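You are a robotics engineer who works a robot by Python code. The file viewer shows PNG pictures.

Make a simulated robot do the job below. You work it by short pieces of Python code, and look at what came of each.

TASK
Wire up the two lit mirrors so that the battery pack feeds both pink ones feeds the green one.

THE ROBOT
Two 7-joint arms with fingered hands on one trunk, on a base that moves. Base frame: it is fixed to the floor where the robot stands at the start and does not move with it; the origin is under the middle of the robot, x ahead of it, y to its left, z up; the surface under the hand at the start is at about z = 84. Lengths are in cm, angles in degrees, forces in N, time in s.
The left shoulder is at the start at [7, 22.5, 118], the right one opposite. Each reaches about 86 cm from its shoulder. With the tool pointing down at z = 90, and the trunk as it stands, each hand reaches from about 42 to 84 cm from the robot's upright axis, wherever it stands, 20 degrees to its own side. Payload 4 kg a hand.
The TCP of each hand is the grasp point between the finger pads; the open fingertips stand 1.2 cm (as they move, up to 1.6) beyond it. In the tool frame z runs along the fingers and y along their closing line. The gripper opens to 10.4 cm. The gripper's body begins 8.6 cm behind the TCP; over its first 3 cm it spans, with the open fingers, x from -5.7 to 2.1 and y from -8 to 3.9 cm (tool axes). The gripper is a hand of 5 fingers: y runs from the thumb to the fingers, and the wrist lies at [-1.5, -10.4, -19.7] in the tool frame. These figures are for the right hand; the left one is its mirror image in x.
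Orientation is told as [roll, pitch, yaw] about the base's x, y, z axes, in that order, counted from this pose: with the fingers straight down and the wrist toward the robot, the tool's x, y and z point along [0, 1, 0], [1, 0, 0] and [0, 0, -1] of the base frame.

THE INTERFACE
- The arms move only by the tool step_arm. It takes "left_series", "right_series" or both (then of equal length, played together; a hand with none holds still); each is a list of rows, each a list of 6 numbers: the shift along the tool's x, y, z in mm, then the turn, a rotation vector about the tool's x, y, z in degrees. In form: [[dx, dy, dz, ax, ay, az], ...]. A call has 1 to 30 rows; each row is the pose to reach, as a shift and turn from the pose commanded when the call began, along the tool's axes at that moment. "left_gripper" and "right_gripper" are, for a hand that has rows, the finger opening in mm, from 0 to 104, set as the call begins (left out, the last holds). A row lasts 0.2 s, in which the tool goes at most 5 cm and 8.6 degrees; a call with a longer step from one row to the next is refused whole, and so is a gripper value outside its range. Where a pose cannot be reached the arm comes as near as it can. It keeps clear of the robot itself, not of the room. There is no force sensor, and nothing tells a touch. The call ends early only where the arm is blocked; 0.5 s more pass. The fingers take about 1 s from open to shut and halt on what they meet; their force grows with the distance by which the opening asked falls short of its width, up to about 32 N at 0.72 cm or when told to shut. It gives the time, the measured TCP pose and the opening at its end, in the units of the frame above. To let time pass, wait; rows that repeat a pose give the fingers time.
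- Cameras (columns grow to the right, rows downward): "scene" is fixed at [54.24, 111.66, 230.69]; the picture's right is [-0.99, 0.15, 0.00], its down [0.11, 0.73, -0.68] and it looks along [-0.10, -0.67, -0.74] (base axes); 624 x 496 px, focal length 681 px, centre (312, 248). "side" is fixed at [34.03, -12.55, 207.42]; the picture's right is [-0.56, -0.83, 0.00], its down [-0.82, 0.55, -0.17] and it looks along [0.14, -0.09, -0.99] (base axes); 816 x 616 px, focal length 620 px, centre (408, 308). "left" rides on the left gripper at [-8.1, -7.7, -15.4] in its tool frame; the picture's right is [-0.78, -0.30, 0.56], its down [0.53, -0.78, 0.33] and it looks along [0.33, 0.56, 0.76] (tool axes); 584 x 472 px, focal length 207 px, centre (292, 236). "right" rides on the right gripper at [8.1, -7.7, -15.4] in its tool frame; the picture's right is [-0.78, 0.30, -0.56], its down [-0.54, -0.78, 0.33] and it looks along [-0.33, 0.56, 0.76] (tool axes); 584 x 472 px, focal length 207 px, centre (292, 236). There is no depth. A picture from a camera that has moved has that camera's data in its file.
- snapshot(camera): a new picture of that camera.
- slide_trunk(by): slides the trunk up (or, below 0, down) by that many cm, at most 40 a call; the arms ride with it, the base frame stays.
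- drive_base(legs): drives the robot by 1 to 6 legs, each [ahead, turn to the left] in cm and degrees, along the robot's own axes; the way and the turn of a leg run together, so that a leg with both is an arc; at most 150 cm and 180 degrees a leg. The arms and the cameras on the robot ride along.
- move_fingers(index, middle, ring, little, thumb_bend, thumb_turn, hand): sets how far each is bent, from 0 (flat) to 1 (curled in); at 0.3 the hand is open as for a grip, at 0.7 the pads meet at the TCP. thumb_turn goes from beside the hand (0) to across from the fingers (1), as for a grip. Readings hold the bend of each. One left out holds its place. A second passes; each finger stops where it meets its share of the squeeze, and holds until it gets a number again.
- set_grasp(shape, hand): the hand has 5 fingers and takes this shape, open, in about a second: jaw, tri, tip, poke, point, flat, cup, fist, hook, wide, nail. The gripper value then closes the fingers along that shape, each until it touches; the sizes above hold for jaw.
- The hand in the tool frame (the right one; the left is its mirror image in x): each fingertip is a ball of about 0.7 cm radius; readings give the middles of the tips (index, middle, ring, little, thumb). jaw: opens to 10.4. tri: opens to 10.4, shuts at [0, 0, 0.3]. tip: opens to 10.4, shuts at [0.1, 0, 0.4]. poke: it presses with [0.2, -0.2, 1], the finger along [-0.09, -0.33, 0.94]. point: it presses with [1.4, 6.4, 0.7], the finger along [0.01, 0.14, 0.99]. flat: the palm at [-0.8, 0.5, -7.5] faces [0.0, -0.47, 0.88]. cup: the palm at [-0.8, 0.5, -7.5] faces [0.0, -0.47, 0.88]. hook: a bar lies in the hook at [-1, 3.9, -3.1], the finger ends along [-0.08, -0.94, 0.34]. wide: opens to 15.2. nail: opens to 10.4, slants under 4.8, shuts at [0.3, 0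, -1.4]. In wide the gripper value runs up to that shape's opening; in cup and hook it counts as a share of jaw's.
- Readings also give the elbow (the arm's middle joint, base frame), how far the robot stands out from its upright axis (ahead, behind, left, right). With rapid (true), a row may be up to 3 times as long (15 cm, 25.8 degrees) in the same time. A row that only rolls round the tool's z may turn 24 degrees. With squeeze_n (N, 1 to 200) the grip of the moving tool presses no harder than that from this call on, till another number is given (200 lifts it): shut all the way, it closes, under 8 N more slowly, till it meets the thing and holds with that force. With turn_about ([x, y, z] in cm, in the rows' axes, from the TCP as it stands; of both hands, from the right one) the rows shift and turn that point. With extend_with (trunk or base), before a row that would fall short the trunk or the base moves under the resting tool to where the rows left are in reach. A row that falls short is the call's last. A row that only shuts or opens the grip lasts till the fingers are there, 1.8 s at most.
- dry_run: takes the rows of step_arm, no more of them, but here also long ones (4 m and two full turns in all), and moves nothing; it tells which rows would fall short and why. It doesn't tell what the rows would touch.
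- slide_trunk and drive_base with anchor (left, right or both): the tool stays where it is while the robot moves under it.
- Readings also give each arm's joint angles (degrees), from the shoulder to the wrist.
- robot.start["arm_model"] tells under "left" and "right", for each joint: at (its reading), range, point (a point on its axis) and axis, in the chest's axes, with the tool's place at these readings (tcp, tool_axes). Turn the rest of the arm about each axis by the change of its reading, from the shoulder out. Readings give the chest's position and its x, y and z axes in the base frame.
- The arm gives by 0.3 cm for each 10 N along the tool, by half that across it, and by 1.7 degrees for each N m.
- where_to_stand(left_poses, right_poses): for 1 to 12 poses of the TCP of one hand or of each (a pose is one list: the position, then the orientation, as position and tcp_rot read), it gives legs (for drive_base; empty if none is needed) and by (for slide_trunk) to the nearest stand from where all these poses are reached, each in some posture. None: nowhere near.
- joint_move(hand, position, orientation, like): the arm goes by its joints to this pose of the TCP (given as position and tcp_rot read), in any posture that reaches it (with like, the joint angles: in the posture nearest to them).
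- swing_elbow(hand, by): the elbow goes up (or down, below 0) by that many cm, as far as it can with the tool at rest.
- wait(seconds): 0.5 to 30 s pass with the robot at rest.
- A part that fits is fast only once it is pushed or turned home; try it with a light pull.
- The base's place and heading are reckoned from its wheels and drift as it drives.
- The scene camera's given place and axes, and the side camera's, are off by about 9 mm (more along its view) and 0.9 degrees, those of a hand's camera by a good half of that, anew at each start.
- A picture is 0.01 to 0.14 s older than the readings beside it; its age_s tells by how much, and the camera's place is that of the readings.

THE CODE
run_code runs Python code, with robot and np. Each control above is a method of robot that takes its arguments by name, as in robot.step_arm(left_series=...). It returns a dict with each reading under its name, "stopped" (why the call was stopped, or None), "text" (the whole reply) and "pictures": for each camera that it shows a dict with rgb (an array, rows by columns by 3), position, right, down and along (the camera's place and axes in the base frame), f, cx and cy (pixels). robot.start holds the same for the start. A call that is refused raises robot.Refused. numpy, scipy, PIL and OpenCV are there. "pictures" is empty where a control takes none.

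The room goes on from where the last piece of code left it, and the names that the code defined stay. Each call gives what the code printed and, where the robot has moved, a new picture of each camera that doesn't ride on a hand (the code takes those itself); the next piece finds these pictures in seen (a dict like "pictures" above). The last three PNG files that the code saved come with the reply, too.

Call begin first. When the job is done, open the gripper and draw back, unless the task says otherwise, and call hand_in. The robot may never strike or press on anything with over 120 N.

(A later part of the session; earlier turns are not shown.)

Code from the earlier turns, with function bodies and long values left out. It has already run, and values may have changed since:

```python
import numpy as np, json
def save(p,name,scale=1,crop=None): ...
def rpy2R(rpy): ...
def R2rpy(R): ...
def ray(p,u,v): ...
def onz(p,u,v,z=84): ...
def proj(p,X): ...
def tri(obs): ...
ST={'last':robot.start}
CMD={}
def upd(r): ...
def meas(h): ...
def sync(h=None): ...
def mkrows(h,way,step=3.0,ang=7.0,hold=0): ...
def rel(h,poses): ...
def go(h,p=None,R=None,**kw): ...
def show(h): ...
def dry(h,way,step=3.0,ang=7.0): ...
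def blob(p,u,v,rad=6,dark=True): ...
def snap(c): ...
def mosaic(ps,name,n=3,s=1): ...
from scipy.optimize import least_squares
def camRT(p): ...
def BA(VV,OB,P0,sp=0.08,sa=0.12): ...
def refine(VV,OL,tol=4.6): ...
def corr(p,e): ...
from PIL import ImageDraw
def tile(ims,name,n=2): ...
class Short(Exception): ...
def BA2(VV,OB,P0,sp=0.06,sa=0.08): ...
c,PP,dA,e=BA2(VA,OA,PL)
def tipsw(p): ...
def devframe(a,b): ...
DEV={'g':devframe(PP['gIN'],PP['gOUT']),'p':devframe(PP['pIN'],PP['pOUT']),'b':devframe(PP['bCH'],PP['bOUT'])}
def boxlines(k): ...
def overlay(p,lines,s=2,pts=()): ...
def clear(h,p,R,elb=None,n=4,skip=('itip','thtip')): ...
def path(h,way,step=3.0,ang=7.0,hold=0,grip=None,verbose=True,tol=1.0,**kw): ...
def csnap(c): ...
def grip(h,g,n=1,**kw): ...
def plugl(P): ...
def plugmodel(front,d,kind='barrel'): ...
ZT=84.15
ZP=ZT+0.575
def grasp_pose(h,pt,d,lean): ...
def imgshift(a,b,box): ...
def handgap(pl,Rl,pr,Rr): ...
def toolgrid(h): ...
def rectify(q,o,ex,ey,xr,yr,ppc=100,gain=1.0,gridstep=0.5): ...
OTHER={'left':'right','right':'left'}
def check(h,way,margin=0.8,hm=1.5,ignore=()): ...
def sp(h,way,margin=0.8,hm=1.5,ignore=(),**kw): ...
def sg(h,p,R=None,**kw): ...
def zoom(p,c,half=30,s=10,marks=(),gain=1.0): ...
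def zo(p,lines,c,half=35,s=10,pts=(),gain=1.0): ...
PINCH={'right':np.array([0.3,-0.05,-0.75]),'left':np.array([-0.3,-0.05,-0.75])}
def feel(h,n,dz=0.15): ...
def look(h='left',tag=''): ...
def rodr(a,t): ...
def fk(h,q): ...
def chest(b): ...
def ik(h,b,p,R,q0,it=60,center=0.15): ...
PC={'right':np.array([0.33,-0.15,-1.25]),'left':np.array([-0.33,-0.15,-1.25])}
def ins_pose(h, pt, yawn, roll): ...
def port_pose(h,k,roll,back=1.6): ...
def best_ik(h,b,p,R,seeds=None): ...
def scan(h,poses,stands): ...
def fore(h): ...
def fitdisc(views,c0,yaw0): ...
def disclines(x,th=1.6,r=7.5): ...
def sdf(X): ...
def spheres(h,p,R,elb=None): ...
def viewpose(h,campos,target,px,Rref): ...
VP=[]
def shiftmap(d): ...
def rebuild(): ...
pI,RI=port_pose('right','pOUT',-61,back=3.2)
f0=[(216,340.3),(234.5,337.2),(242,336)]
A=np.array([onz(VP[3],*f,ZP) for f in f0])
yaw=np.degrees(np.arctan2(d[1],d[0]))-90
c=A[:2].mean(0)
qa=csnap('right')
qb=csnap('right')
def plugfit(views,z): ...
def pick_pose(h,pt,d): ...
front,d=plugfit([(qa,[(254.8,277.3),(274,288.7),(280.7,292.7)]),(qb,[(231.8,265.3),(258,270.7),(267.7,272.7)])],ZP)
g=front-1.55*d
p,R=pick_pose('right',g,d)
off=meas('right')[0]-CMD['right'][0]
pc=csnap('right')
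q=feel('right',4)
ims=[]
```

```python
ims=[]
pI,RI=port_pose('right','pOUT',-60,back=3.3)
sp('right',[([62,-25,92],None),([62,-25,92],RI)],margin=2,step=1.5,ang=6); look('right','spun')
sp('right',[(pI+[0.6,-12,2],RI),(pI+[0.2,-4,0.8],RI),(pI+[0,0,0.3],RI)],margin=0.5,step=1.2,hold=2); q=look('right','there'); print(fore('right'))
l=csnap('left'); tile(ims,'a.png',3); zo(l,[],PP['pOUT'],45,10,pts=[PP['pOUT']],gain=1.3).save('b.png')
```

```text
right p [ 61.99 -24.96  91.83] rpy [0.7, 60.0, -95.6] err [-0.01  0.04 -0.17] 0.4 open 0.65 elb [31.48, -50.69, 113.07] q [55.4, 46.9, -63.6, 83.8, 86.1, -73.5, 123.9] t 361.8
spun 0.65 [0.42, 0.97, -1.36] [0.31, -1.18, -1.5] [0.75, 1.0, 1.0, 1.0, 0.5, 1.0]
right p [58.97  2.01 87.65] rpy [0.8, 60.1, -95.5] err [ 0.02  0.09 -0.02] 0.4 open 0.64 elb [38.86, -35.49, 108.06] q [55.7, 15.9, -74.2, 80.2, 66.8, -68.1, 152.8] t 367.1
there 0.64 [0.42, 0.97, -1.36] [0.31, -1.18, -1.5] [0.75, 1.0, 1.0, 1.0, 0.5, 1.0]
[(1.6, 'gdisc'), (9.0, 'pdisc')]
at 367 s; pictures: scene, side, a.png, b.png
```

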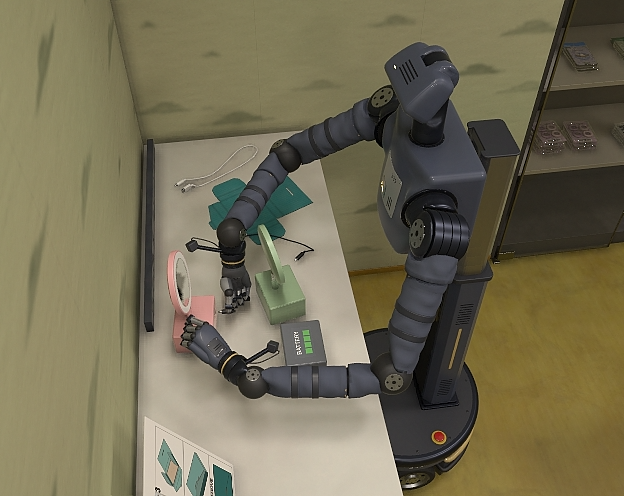

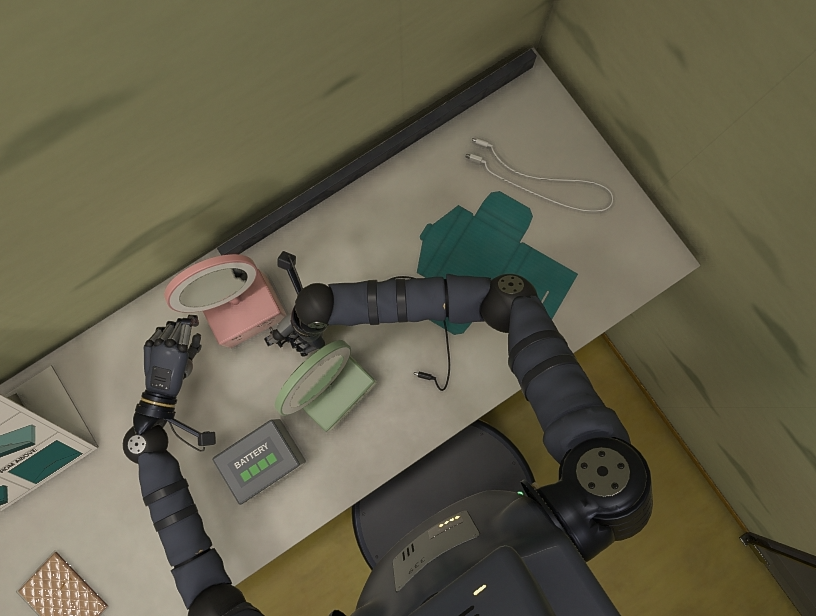

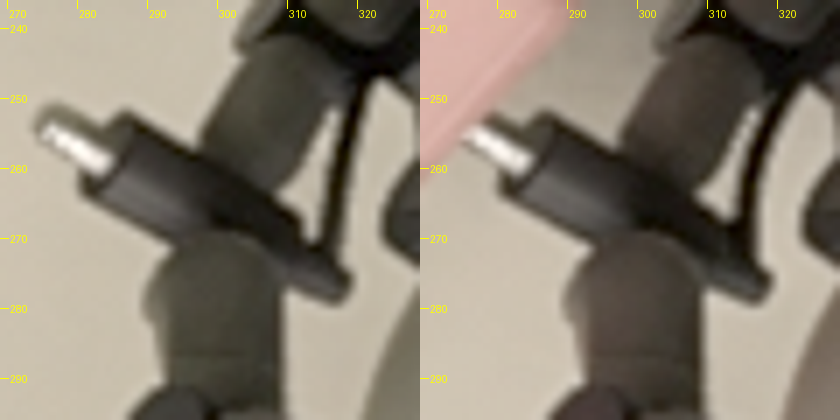

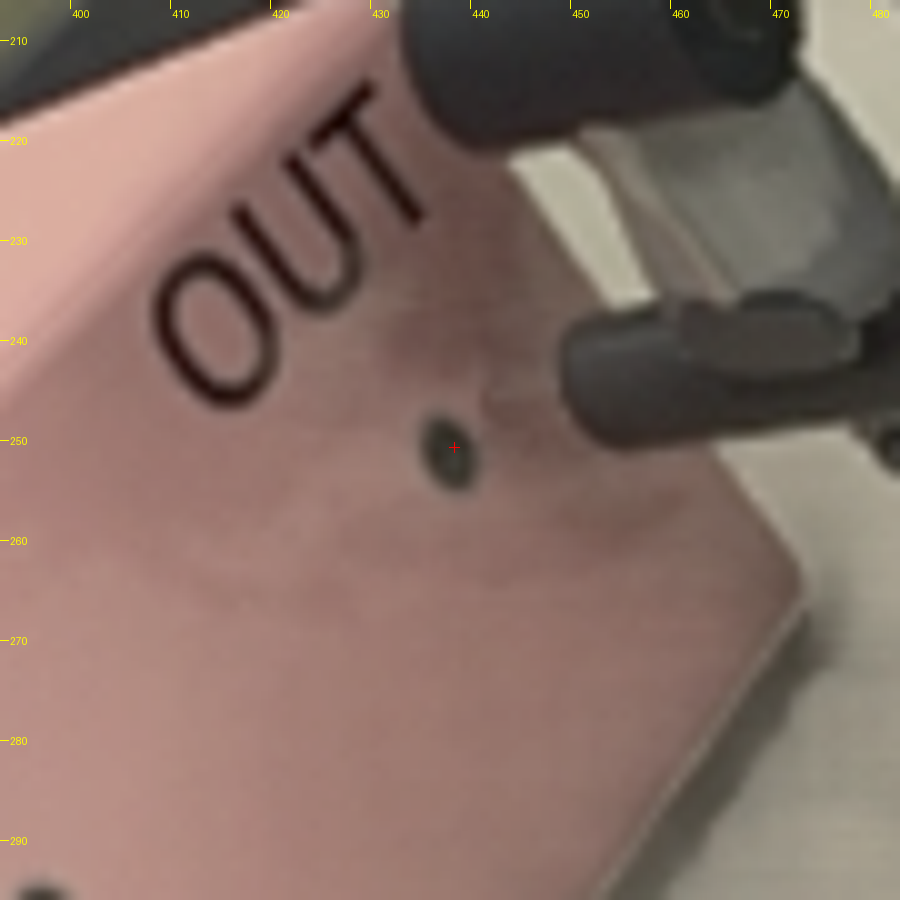

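```python
from scipy.ndimage import map_coordinates, gaussian_filter
def basis(d):
    d=d/np.linalg.norm(d); s=np.cross([0,0,1],d); s/=np.linalg.norm(s); return d,s,np.cross(d,s)
def sil_pts(p,front,d,r=0.55,L=2.55):
    # silhouette sample points (3d) and a point just inside each
    d=d/np.linalg.norm(d); v=np.array(p['position'])-(front-1.2*d); ax=v@d; v=v-ax*d; D=np.linalg.norm(v); v/=D; w=np.cross(d,v)
    c=r/D; s_=np.sqrt(1-c*c); P=[];Q=[]
    for sg_ in (1,-1):
        n=c*v+sg_*s_*w
        for t in np.arange(0.15,L-0.1,0.12): P.append(front-t*d+r*n); Q.append(front-t*d+r*n+0.1*d)
        for t in np.arange(0.25,0.9,0.12):
            rr=0.36+(0.25-0.36)*t; rr2=0.36+(0.25-0.36)*(t-0.1); P.append(front-(L+t)*d+rr*n); Q.append(front-(L+t-0.1)*d+rr2*n)
    K=[0]*len(P)
    for t0,sg_,kk in ((0,1 if ax<1.2 else -1,1),(L,-1 if ax<-1.3 else 1,2)):
        for a in np.radians(np.arange(-75,76,12.5)):
            if (kk==1 and sg_==-1 or kk==2) and abs(a)<0.8: continue
            f=lambda a: front-t0*d+r*(sg_*np.cos(a)*v+np.sin(a)*w)
            P.append(f(a)); Q.append(f(a+0.05)); K.append(kk)
    return np.array(P),np.array(Q),np.array(K)
def edgefind(g,uv,n,rng,sign,thr):
    ts=np.arange(-rng-1.5,rng+1.51,0.25); S=uv[:,None]+n[:,None]*ts[None,:,None]-0.5
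    I=map_coordinates(g,[S[...,1],S[...,0]],order=3,mode='nearest'); G=sign*(I[:,4:]-I[:,:-4]); tg=ts[2:-2]
    out=np.full(len(uv),np.nan)
    for i in range(len(uv)):
        j=np.argmax(G[i,2:-2])+2
        if G[i,j]>thr and 2<j<G.shape[1]-3:
            a,b,c=G[i,j-1:j+2]; out[i]=tg[j]+0.25*0.5*(a-c)/(a-2*b+c-1e-9)
    return out
def fitplug(pics,front,d,sign=1,r=0.55,fitr=False,prior=None,thr=12,verbose=True,mask=None):
    front=np.array(front,float); d=np.array(d,float)/np.linalg.norm(d); G=[gaussian_filter(p['rgb'].astype(float).mean(2),0.4) for p in pics]
    f0,d0=front.copy(),d.copy()
    for rng in (3,2,1.5,1.2):
        T=[]
        for p,g in zip(pics,G):
            P,Q,K=sil_pts(p,front,d,r); uv=proj(p,P); t=proj(p,Q)-uv; t/=np.linalg.norm(t,axis=1)[:,None]; n=t[:,::-1]*[1,-1]
            cen=proj(p,front-np.clip((front-P)@d,0.8,3.4)[:,None]*d) ; cen[K==2]=proj(p,front-1.5*d)
            n*=np.sign(((uv-cen)*n).sum(1))[:,None]
            e=edgefind(g,uv,n,rng,sign,thr); ok=~np.isnan(e)
            if mask is not None: ok&=mask(p,P)
            T.append((ok,uv+n*np.nan_to_num(e)[:,None],n))
        b=basis(d)
        def un(x): return front+x[:3],(lambda v:v/np.linalg.norm(v))(d+x[3]*b[1]+x[4]*b[2]),r+(x[5] if fitr else 0)
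        def f(x):
            F,Dd,rr=un(x); res=[]
            for p,(ok,tg,n) in zip(pics,T):
                P,_,_=sil_pts(p,F,Dd,rr)
                if len(P)!=len(ok): res+=list(np.zeros(ok.sum())); continue
                res+=list((((proj(p,P)-tg)*n).sum(1))[ok]/0.25)
            return np.r_[res,(F-f0)/(prior or 1.0),(Dd-d0)/0.3,x[5]/0.1]
        s=least_squares(f,np.zeros(6),loss='cauchy'); front,d,r=un(s.x)
    if verbose: print('front',front,'yaw',np.degrees(np.arctan2(d[1],d[0])).round(1),'pitch',np.degrees(np.arcsin(d[2])).round(1),'r',round(r,3),'n',[int(t[0].sum()) for t in T],'med px',(np.median(np.abs(s.fun[:-7]))*0.25).round(2))
    return front,d,[t[1][t[0]] for t in T]
def plugmodel(front,d,r=0.55):
    d,s,u=basis(np.array(d,float)); a=np.linspace(0,2*np.pi,25)[:,None]; c=np.cos(a)*s+np.sin(a)*u
    return [front+r*c,front-2.55*d+r*c,front+0.75*d+0.275*c,front-3.55*d+0.25*c,np.array([front+1.0*d,front-3.55*d])]
def showfit(pics,front,d,E=None,name='a.png',extra=(),half=36,gain=1.3):
    ims=[]
    for i,p in enumerate(pics):
        ims.append(zoom(p,proj(p,front-0.8*d),half,10,marks=[proj(p,x) for x in plugmodel(front,d)]+[proj(p,x) for x in extra],gain=gain))
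        if E is not None:
            c=proj(p,front-0.8*d); u0,v0=int(round(c[0]-half)),int(round(c[1]-half)); dr=ImageDraw.Draw(ims[-1])
            for u,v in E[i]: x,y=(u-u0)*10,(v-v0)*10; dr.ellipse([x-1.5,y-1.5,x+1.5,y+1.5],fill=(255,255,0))
    tile(ims,name)
pos,R=meas('right'); F0=pos+R@(PC['right']+[1.55,0,0])
print(F0,tri([(l,453.3,243.8),(q,283.5,257.3)]))
F0=tri([(l,453.3,243.8),(q,283.5,257.3)])[0]
F,Dd,E=fitplug([l,q],F0,R[:,0],fitr=True)
print('in tool',R.T@(F-pos),R.T@Dd)
showfit([l,q],F,Dd,E,extra=[PP['pOUT']])
```

```text
[60.72  0.8  88.42] (array([61.04,  0.67, 88.48]), [array([-0.7,  0.3]), array([0.7, 0. ])])
front [60.95  0.74 88.47] yaw -3.9 pitch 2.5 r 0.566 n [52, 37] med px 0.12
in tool [ 2.11 -0.17 -1.31] [ 1.   -0.05  0.02]
at 367 s; pictures: a.png
```

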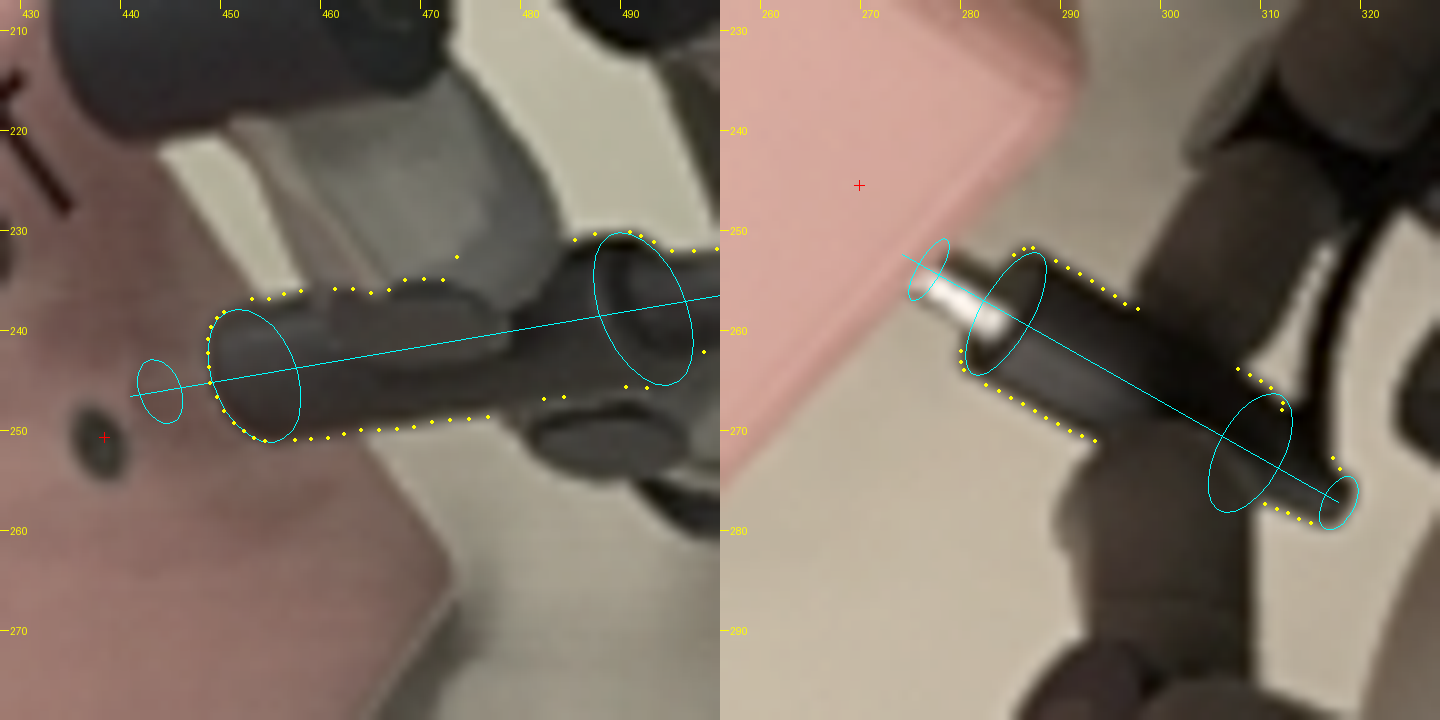

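```python
PIN=1.0
def port_from(p,k,rad=8):
    uv=proj(p,PP[k]); b=blob(p,*(uv-0.5),rad=rad)+0.5; o,dr=ray(p,*b); c,Rd=DEV[k[0]]; n=Rd[:,0]
    return o+dr*((PP[k]-o)@n)/(dr@n),b
def measure(h,k,Fin,sign=1,show_=True,r=0.565,**kw):
    o=OTHER[h]; a=csnap(o); b=csnap(h); pos,R=meas(h)
    F,Dd,E=fitplug([a,b],pos+R@Fin[0],R@Fin[1],sign=sign,r=r,**kw)
    Fin[0],Fin[1]=R.T@(F-pos),R.T@Dd
    if show_: showfit([a,b],F,Dd,E,extra=[PP[k]])
    return F,Dd,a,b
def rel_err(F,Dd,P,k):
    Rd=DEV[k[0]][1]; e=Rd.T@(F+PIN*Dd-P); dd=Rd.T@Dd
    print('tip rel port (axial,left,up)',e,'yaw err',np.degrees(np.arctan2(dd[1],dd[0])).round(1),'pitch',np.degrees(np.arcsin(dd[2])).round(1)); return e
def correct(h,F,Dd,P,k,gap,rot=1.0,**kw):
    n=DEV[k[0]][1][:,0]; ax=np.cross(Dd,n); s=np.linalg.norm(ax); Q=rodr(ax/s,rot*np.arcsin(s)) if s>1e-6 else np.eye(3)
    tip=F+PIN*Dd; pos,_=meas(h); newpos=(P-gap*n)+Q@(pos-tip)
    return go(h,CMD[h][0]+(newpos-pos),Q@CMD[h][1],step=0.3,ang=2,hold=2,**kw)
P,b_=port_from(l,'pOUT'); print(P,PP['pOUT'],port_from(l,'pIN')[0],PP['pIN'])
rel_err(F,Dd,P,'pOUT')
Fin=[R.T@(F-pos),R.T@Dd]
correct('right',F,Dd,P,'pOUT',0.4)
F,Dd,l,q=measure('right','pOUT',Fin); rel_err(F,Dd,P,'pOUT'); print(Fin,fore('right'))
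```

```text
[62.46  0.6  88.12] [62.46  0.53 88.12] [63.14  7.   88.1 ] [63.13  6.9  88.08]
tip rel port (axial,left,up) [-0.52  0.02  0.39] yaw err 2.2 pitch 2.5
right p [59.15  2.03 87.33] rpy [-5.1, 60.0, -102.8] err [ 0.06  0.03 -0.08] 0.2 open 0.64 elb [38.8, -35.06, 107.97] q [55.5, 15.0, -73.4, 78.2, 68.5, -69.0, 154.0] t 368.0
front [61.02  0.86 88.16] yaw -6.3 pitch -0.5 r 0.565 n [53, 37] med px 0.15
tip rel port (axial,left,up) [-0.47  0.1   0.03] yaw err -0.2 pitch -0.5
[array([ 1.98, -0.35, -1.23]), array([ 1.  , -0.05,  0.01])] [(1.9, 'gdisc'), (8.3, 'pdisc')]
at 368 s; pictures: scene, side, a.png
```

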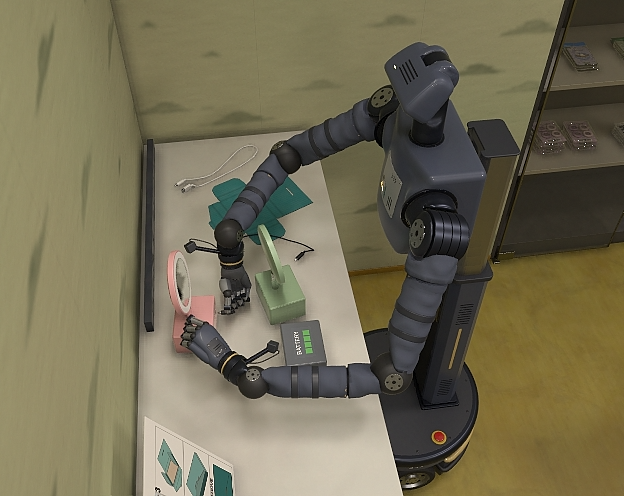

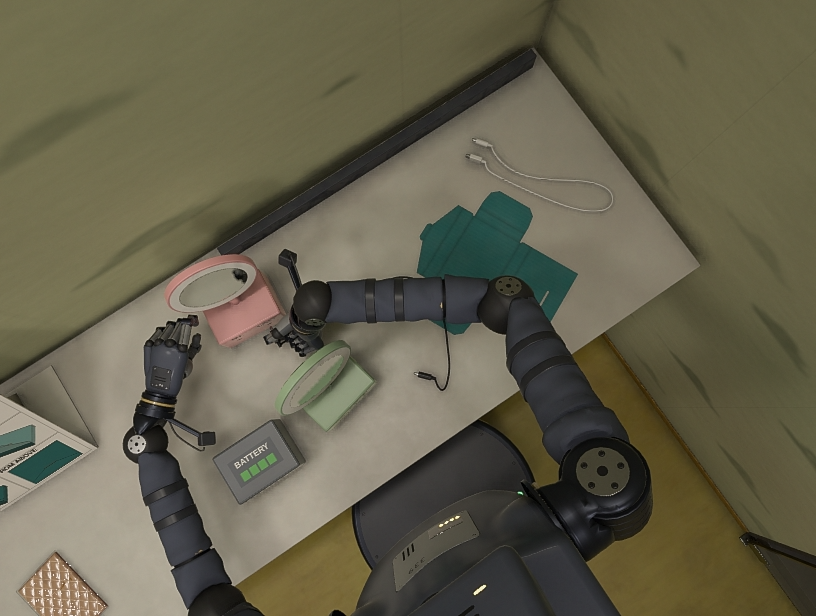

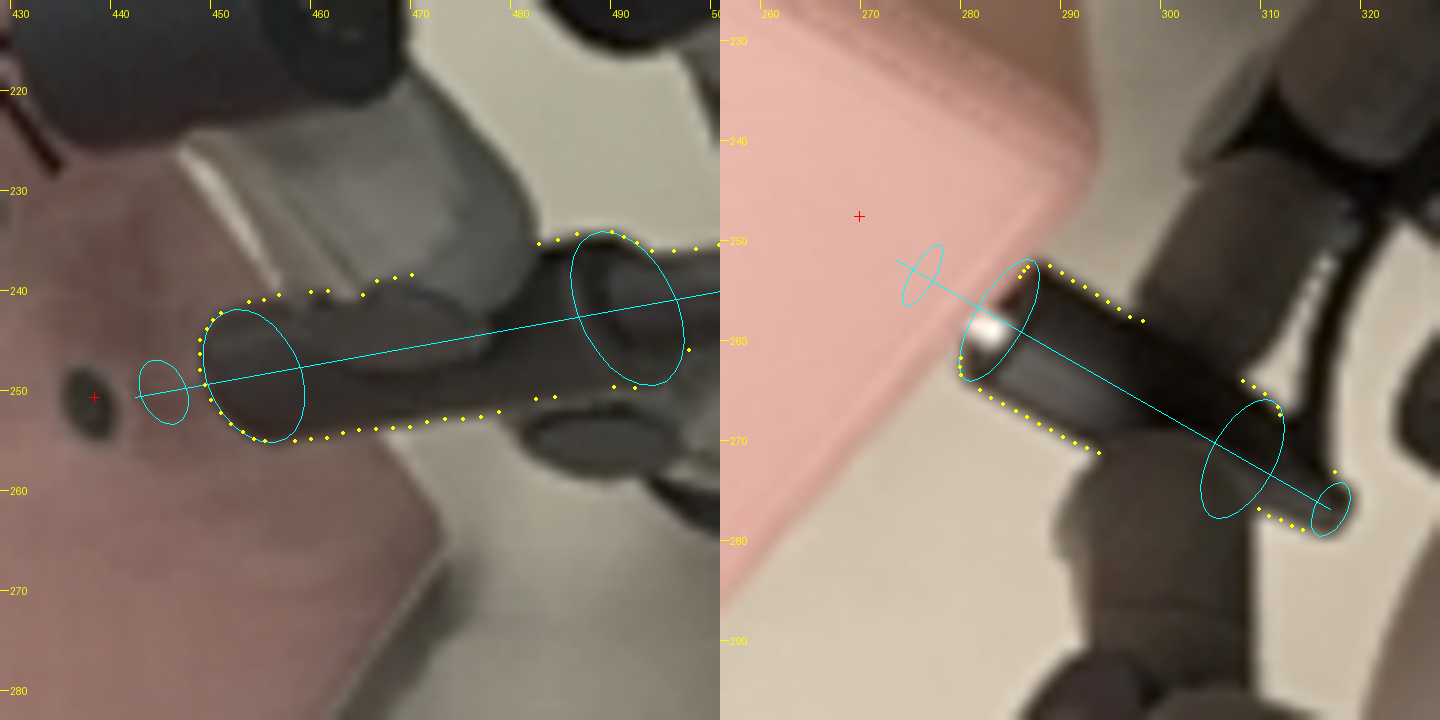

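```python
def push(h,k,n,step,ref,watch,sign=1,cx=None,stop=0.12):
    o=OTHER[h]; nn=DEV[k[0]][1][:,0]; ims=[];ims2=[]; b0=blob(ref,*(proj(ref,PP[watch])-0.5),rad=8)
    for i in range(n):
        go(h,CMD[h][0]+step*nn,hold=1,verbose=False)
        a=csnap(o); b=csnap(h); pos,R=meas(h)
        mv=blob(a,*b0,rad=8)-b0
        F,Dd,E=fitplug([a],pos+R@Fin[0],R@Fin[1],sign=sign,r=0.565,prior=0.15,verbose=False)
        print(i,'lag',DEV[k[0]][1].T@(pos-CMD[h][0]),'open',ST['last'][h+'_opening'],'front rel',DEV[k[0]][1].T@(F-P),'dev px',mv)
        ims.append(zoom(a,proj(a,P-1.2*nn),30,6,gain=1.3)); ims2.append(zoom(b,(299,266) if h=='right' else (285,272),30,6,gain=1.3))
        if np.linalg.norm(mv)>stop*14: print('device moved'); break
    tile(ims+ims2,'a.png',len(ims)); return a,b
grip('right',0,n=2,squeeze_n=12)
go('right',CMD['right'][0]+DEV['p'][1]@[0.1,-0.05,-0.02],hold=1,verbose=False)
lref=csnap('left')
a,b=push('right','pOUT',4,0.2,lref,'pIN')
```

```text
0 open 0.6 idx [0.5, 0.91, -1.36] th [0.17, -1.12, -1.5] mid [-0.68, -0.26, -5.82] [0.75, 1.0, 1.0, 1.0, 0.5, 1.0]
0 lag [ 0.22 -0.03 -0.13] open 0.59 front rel [-1.09 -0.08 -0.16] dev px [ 0.   -0.03]
1 lag [0.03 0.04 0.02] open 0.59 front rel [-0.94  0.07 -0.12] dev px [ 0.01 -0.09]
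2 lag [ 0.07  0.06 -0.21] open 0.59 front rel [-0.76 -0.1  -0.08] dev px [-0.06  0.1 ]
3 lag [-0.06  0.02 -0.15] open 0.59 front rel [-0.68 -0.08 -0.06] dev px [-0.22  0.25]
at 372 s; pictures: scene, side, a.png
```

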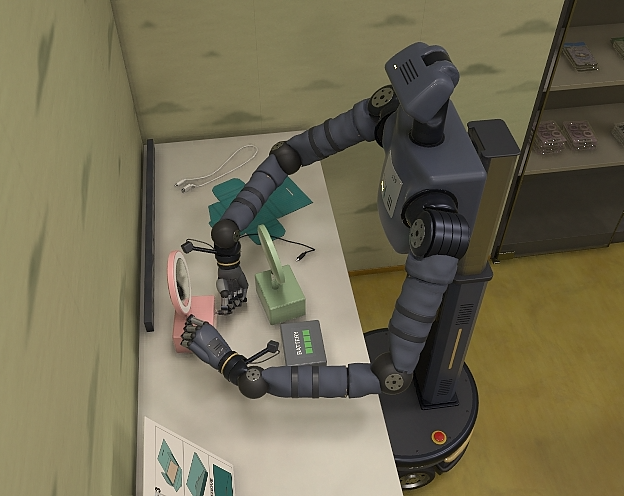

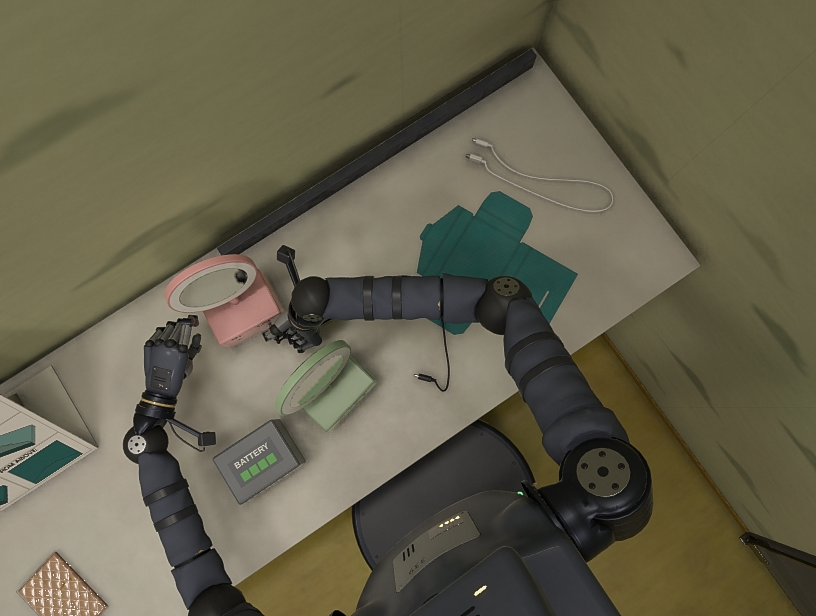

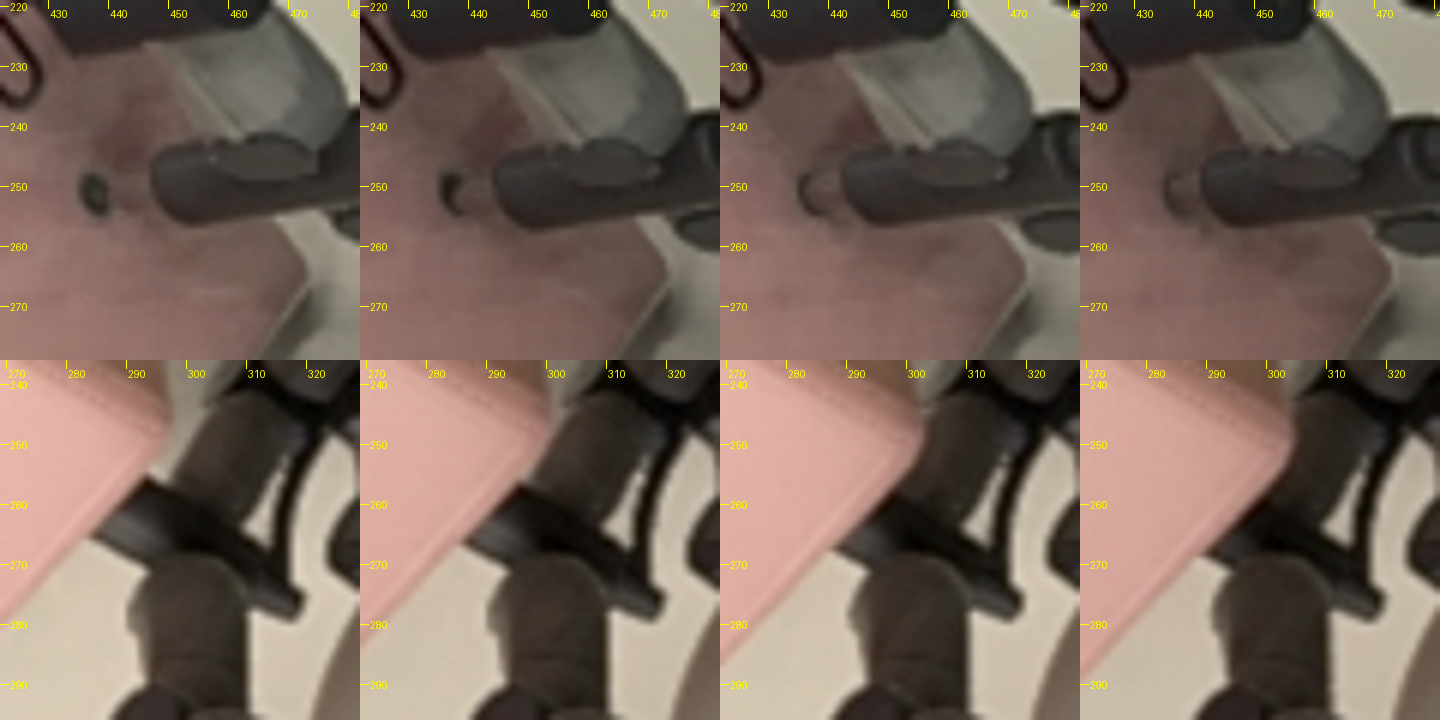

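```python
a,b=push('right','pOUT',4,0.18,lref,'pIN',stop=0.2)
```

```text
0 lag [-0.08 -0.02 -0.06] open 0.57 front rel [-0.62 -0.08 -0.07] dev px [-0.26  0.33]
1 lag [-0.16  0.14 -0.14] open 0.57 front rel [-0.42 -0.2  -0.15] dev px [-0.36  0.46]
2 lag [-0.23  0.11 -0.13] open 0.57 front rel [-0.33 -0.11 -0.1 ] dev px [-0.41  0.54]
3 lag [-0.34  0.12 -0.07] open 0.56 front rel [-0.33  0.48  0.28] dev px [-0.54  0.75]
at 374 s; pictures: scene, side, a.png
```

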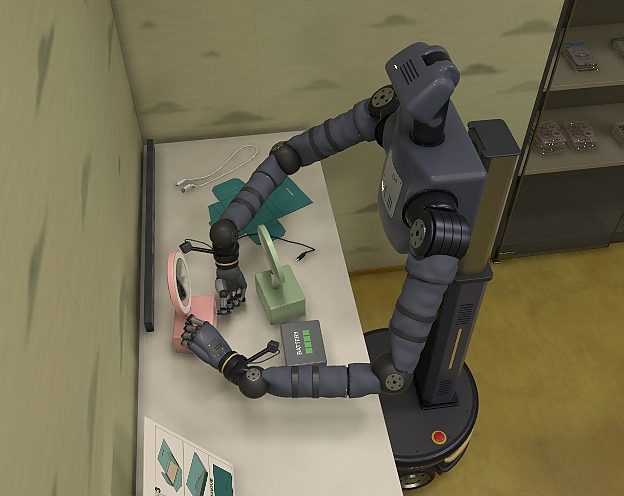

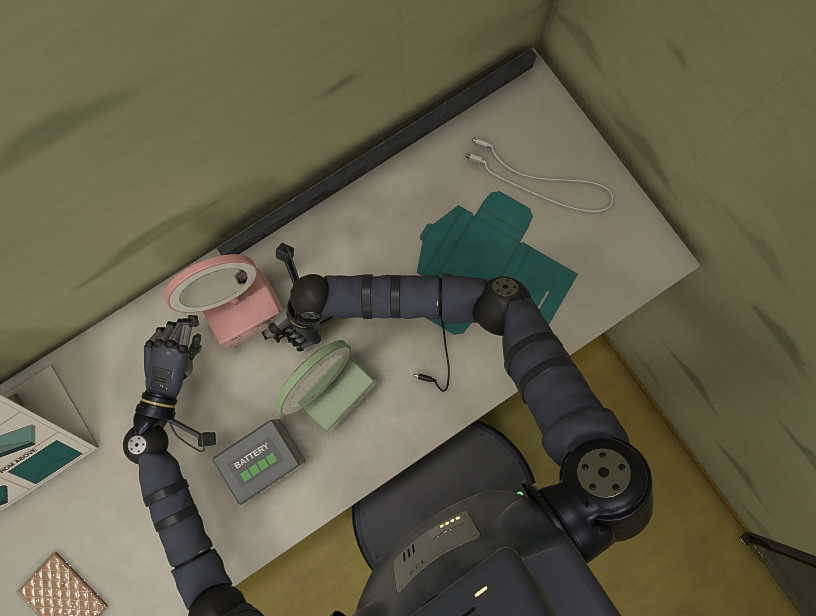

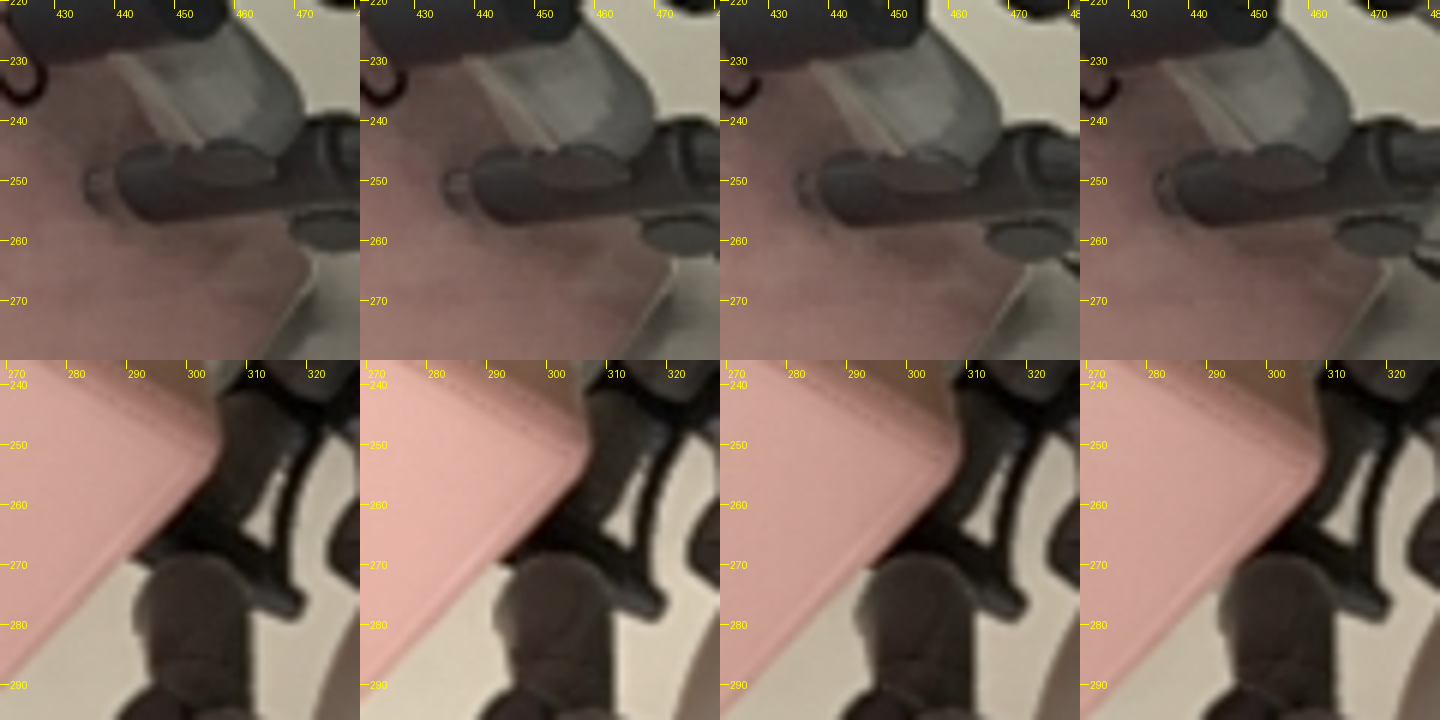

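```python
a,b=push('right','pOUT',4,0.18,lref,'pIN',stop=0.2)
```

```text
0 lag [-0.42 -0.02 -0.14] open 0.56 front rel [-0.15 -0.18 -0.09] dev px [-0.61  0.89]
1 lag [-0.48  0.12 -0.05] open 0.56 front rel [-0.01 -0.1  -0.03] dev px [-0.7  1. ]
2 lag [-0.57  0.07 -0.02] open 0.56 front rel [0.06 0.08 0.08] dev px [-0.97  0.08]
3 lag [-0.38 -0.03 -0.1 ] open 0.56 front rel [ 0.43 -0.02 -0.  ] dev px [-0.9   0.08]
at 377 s; pictures: scene, side, a.png
```

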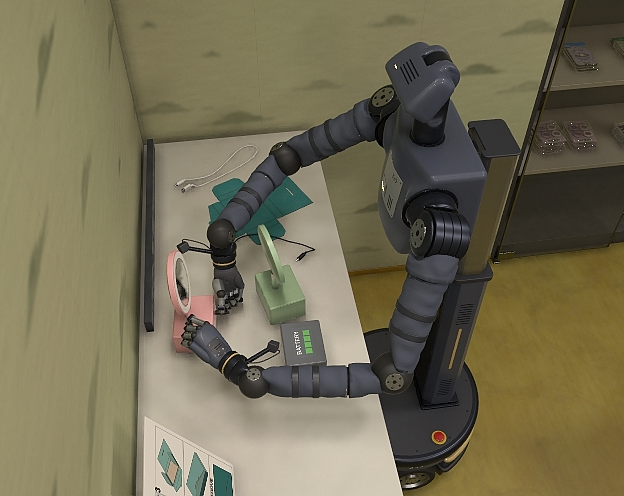

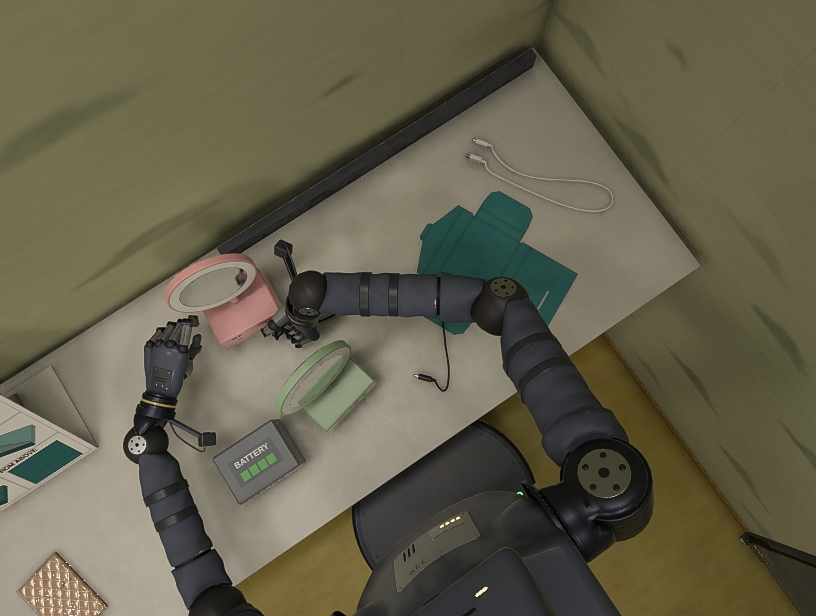

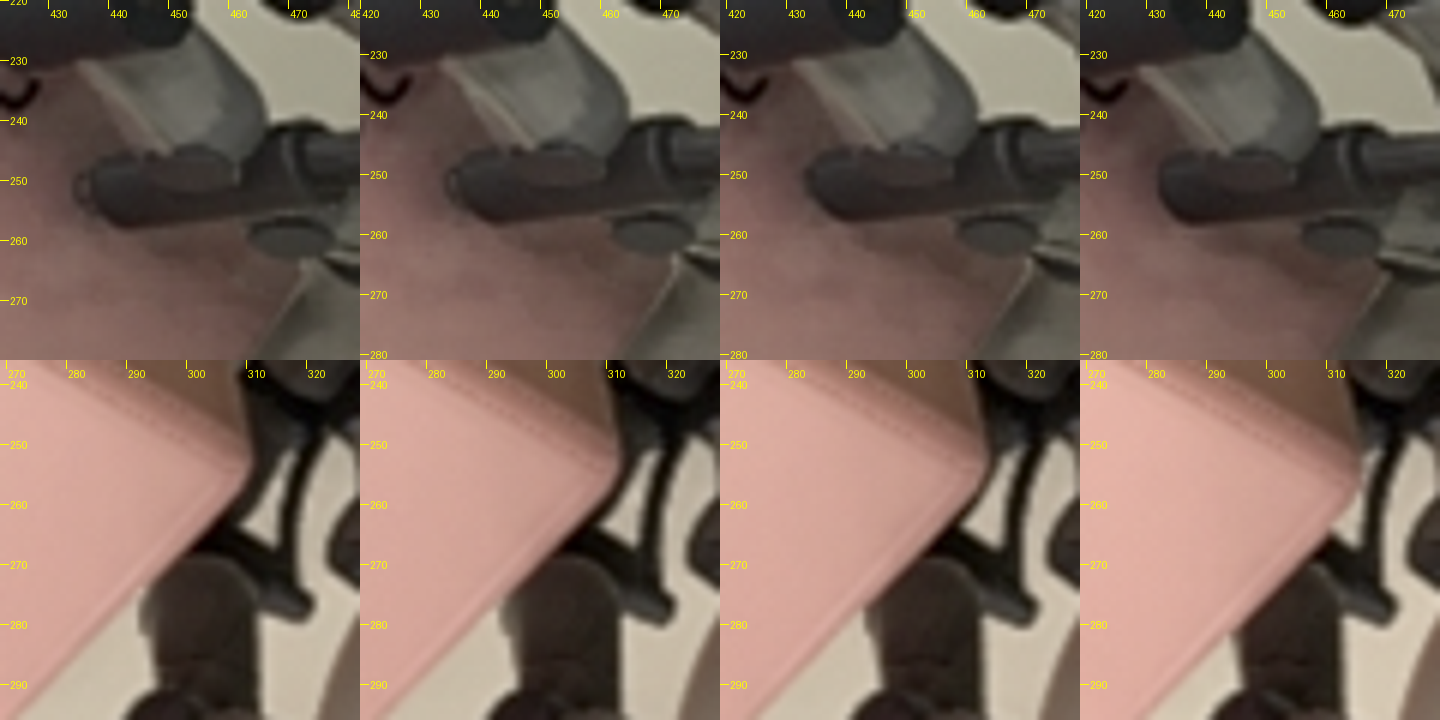

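```python
a,b=push('right','pOUT',3,0.15,lref,'pIN',stop=0.2)
save(a,'b.png',2)
```

```text
0 lag [-0.42 -0.04 -0.1 ] open 0.56 front rel [ 0.54 -0.03  0.  ] dev px [-1.    0.23]
1 lag [-0.47 -0.02 -0.17] open 0.56 front rel [ 0.71 -0.07 -0.04] dev px [-1.27  0.54]
2 lag [-0.63 -0.02 -0.11] open 0.56 front rel [ 0.69 -0.04 -0.01] dev px [-1.3   0.56]
at 378 s; pictures: scene, side, a.png, b.png
```

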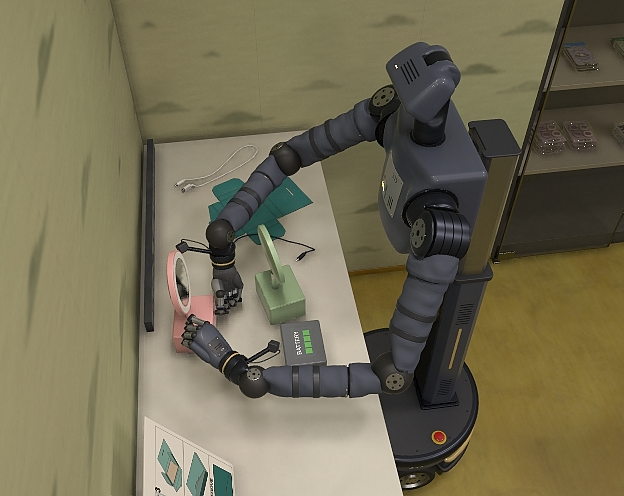

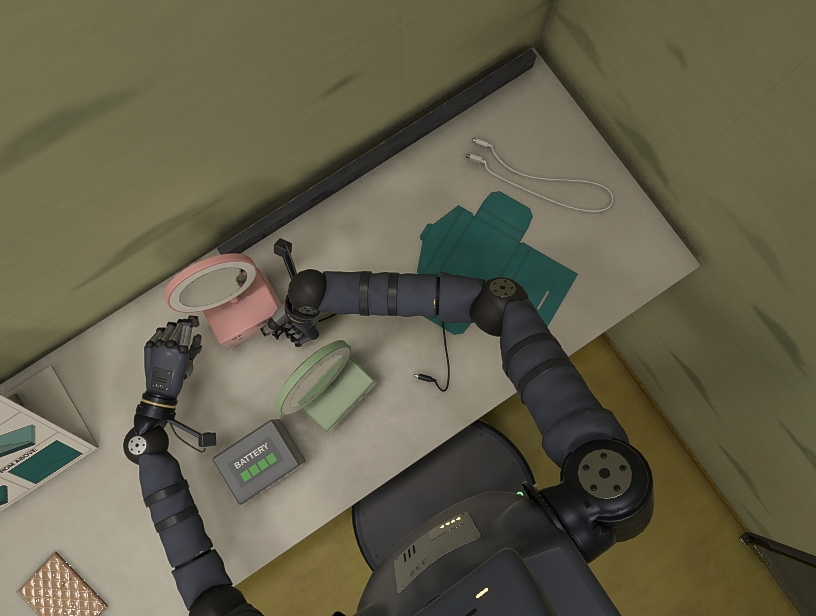

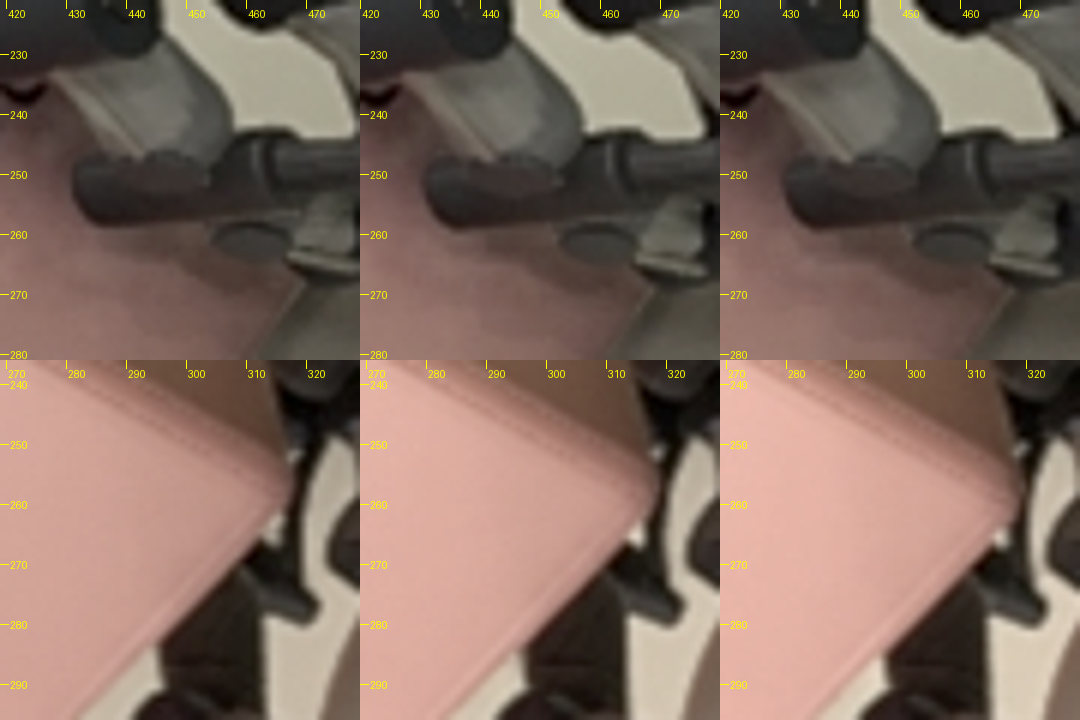

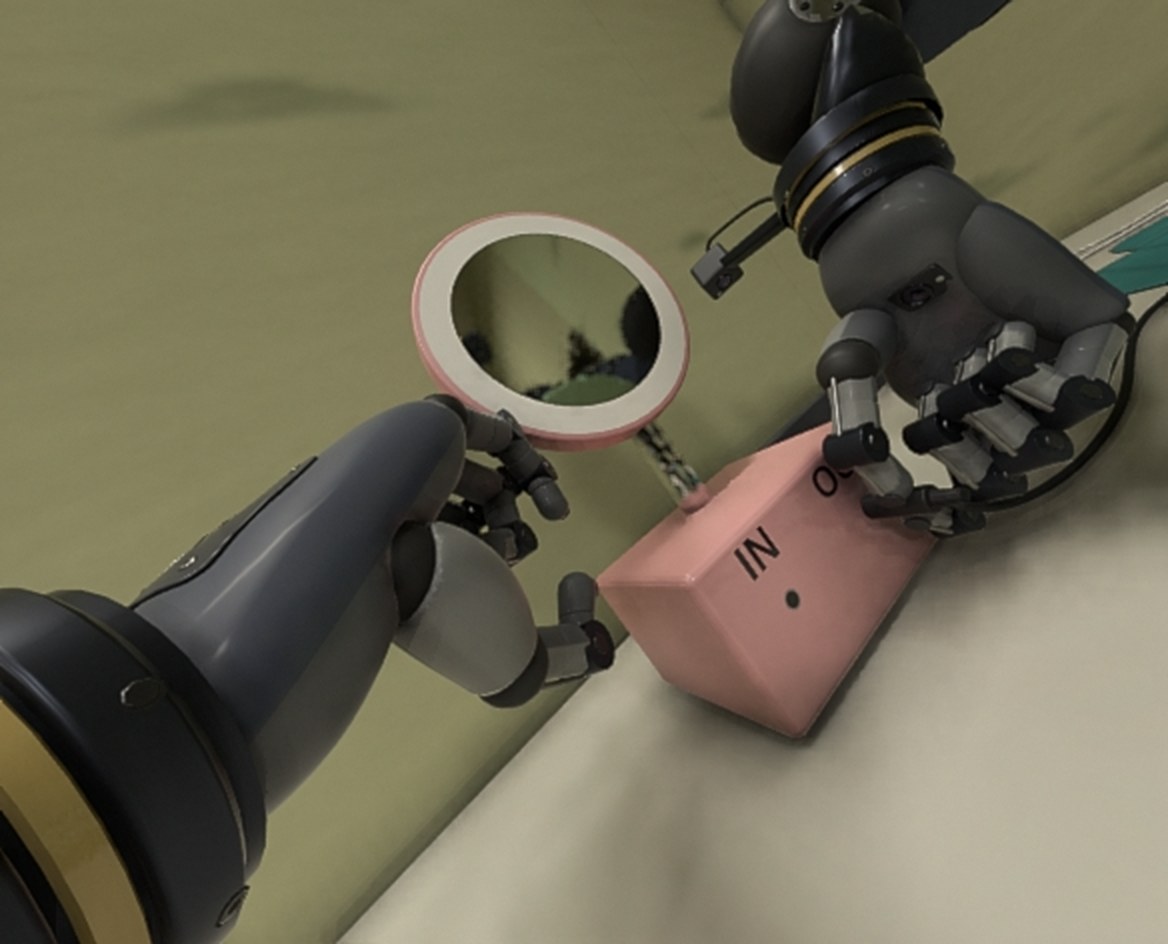

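```python
nn=DEV['p'][1][:,0]; ims=[]
for dx in (-0.3,-0.25,-0.15,-0.12,0.27):
    go('right',CMD['right'][0]+dx*nn,hold=2,verbose=False); a=csnap('left'); pos,R=meas('right')
    print(dx,'lag',DEV['p'][1].T@(pos-CMD['right'][0]),blob(a,396,299,rad=8)); ims.append(zoom(a,(445,252),28,6,gain=1.5))
tile(ims,'a.png',5)
```

```text
-0.3 lag [-0.34 -0.02 -0.1 ] [396.04 299.09]
-0.25 lag [-0.06 -0.02 -0.02] [396.37 298.39]
-0.15 lag [ 0.04 -0.03 -0.01] [396.75 298.05]
-0.12 lag [ 0.02 -0.02 -0.08] [396.72 297.93]
0.27 lag [-0.22 -0.02 -0.08] [396.46 298.23]
at 382 s; pictures: scene, side, a.png
```

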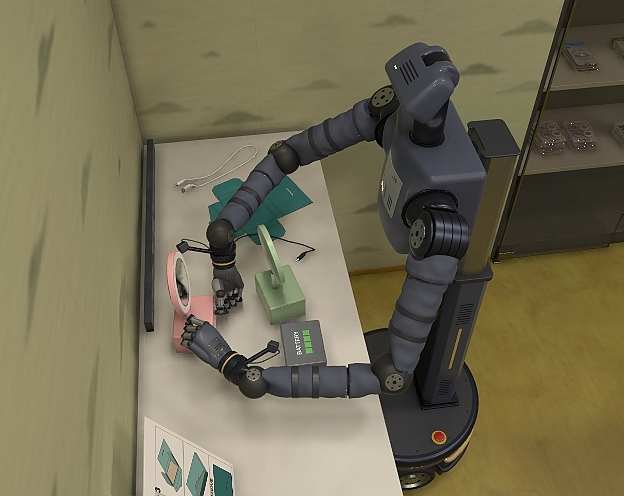

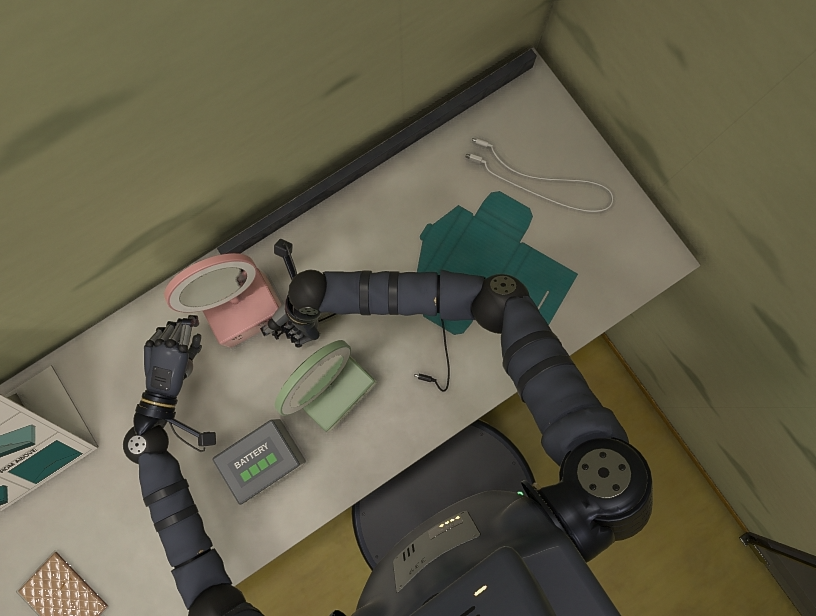

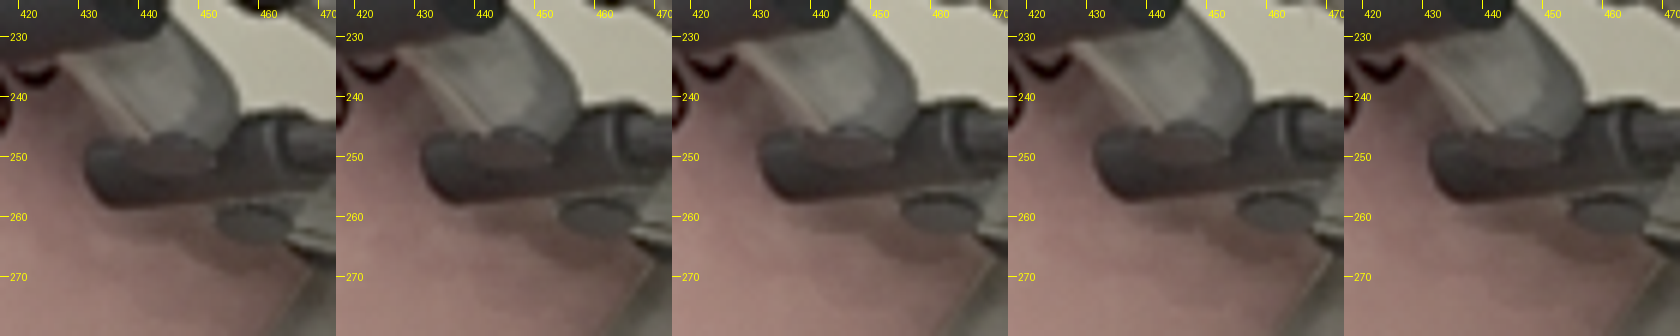

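```python
ims=[]
for dx in (-0.35,-0.15,0.35):
    go('right',CMD['right'][0]+dx*nn,hold=2,verbose=False); a=csnap('left'); pos,R=meas('right')
    print(dx,'lag',DEV['p'][1].T@(pos-CMD['right'][0]),blob(a,396,299,rad=8)); ims.append(zoom(a,(445,252),28,8,gain=1.5))
tile(ims,'a.png',5)
```

```text
-0.35 lag [ 0.07 -0.03 -0.07] [396.8  297.82]
-0.15 lag [ 0.29 -0.09 -0.17] [396.99 297.51]
0.35 lag [-0.05  0.01 -0.08] [396.57 298.01]
at 384 s; pictures: scene, side, a.png
```

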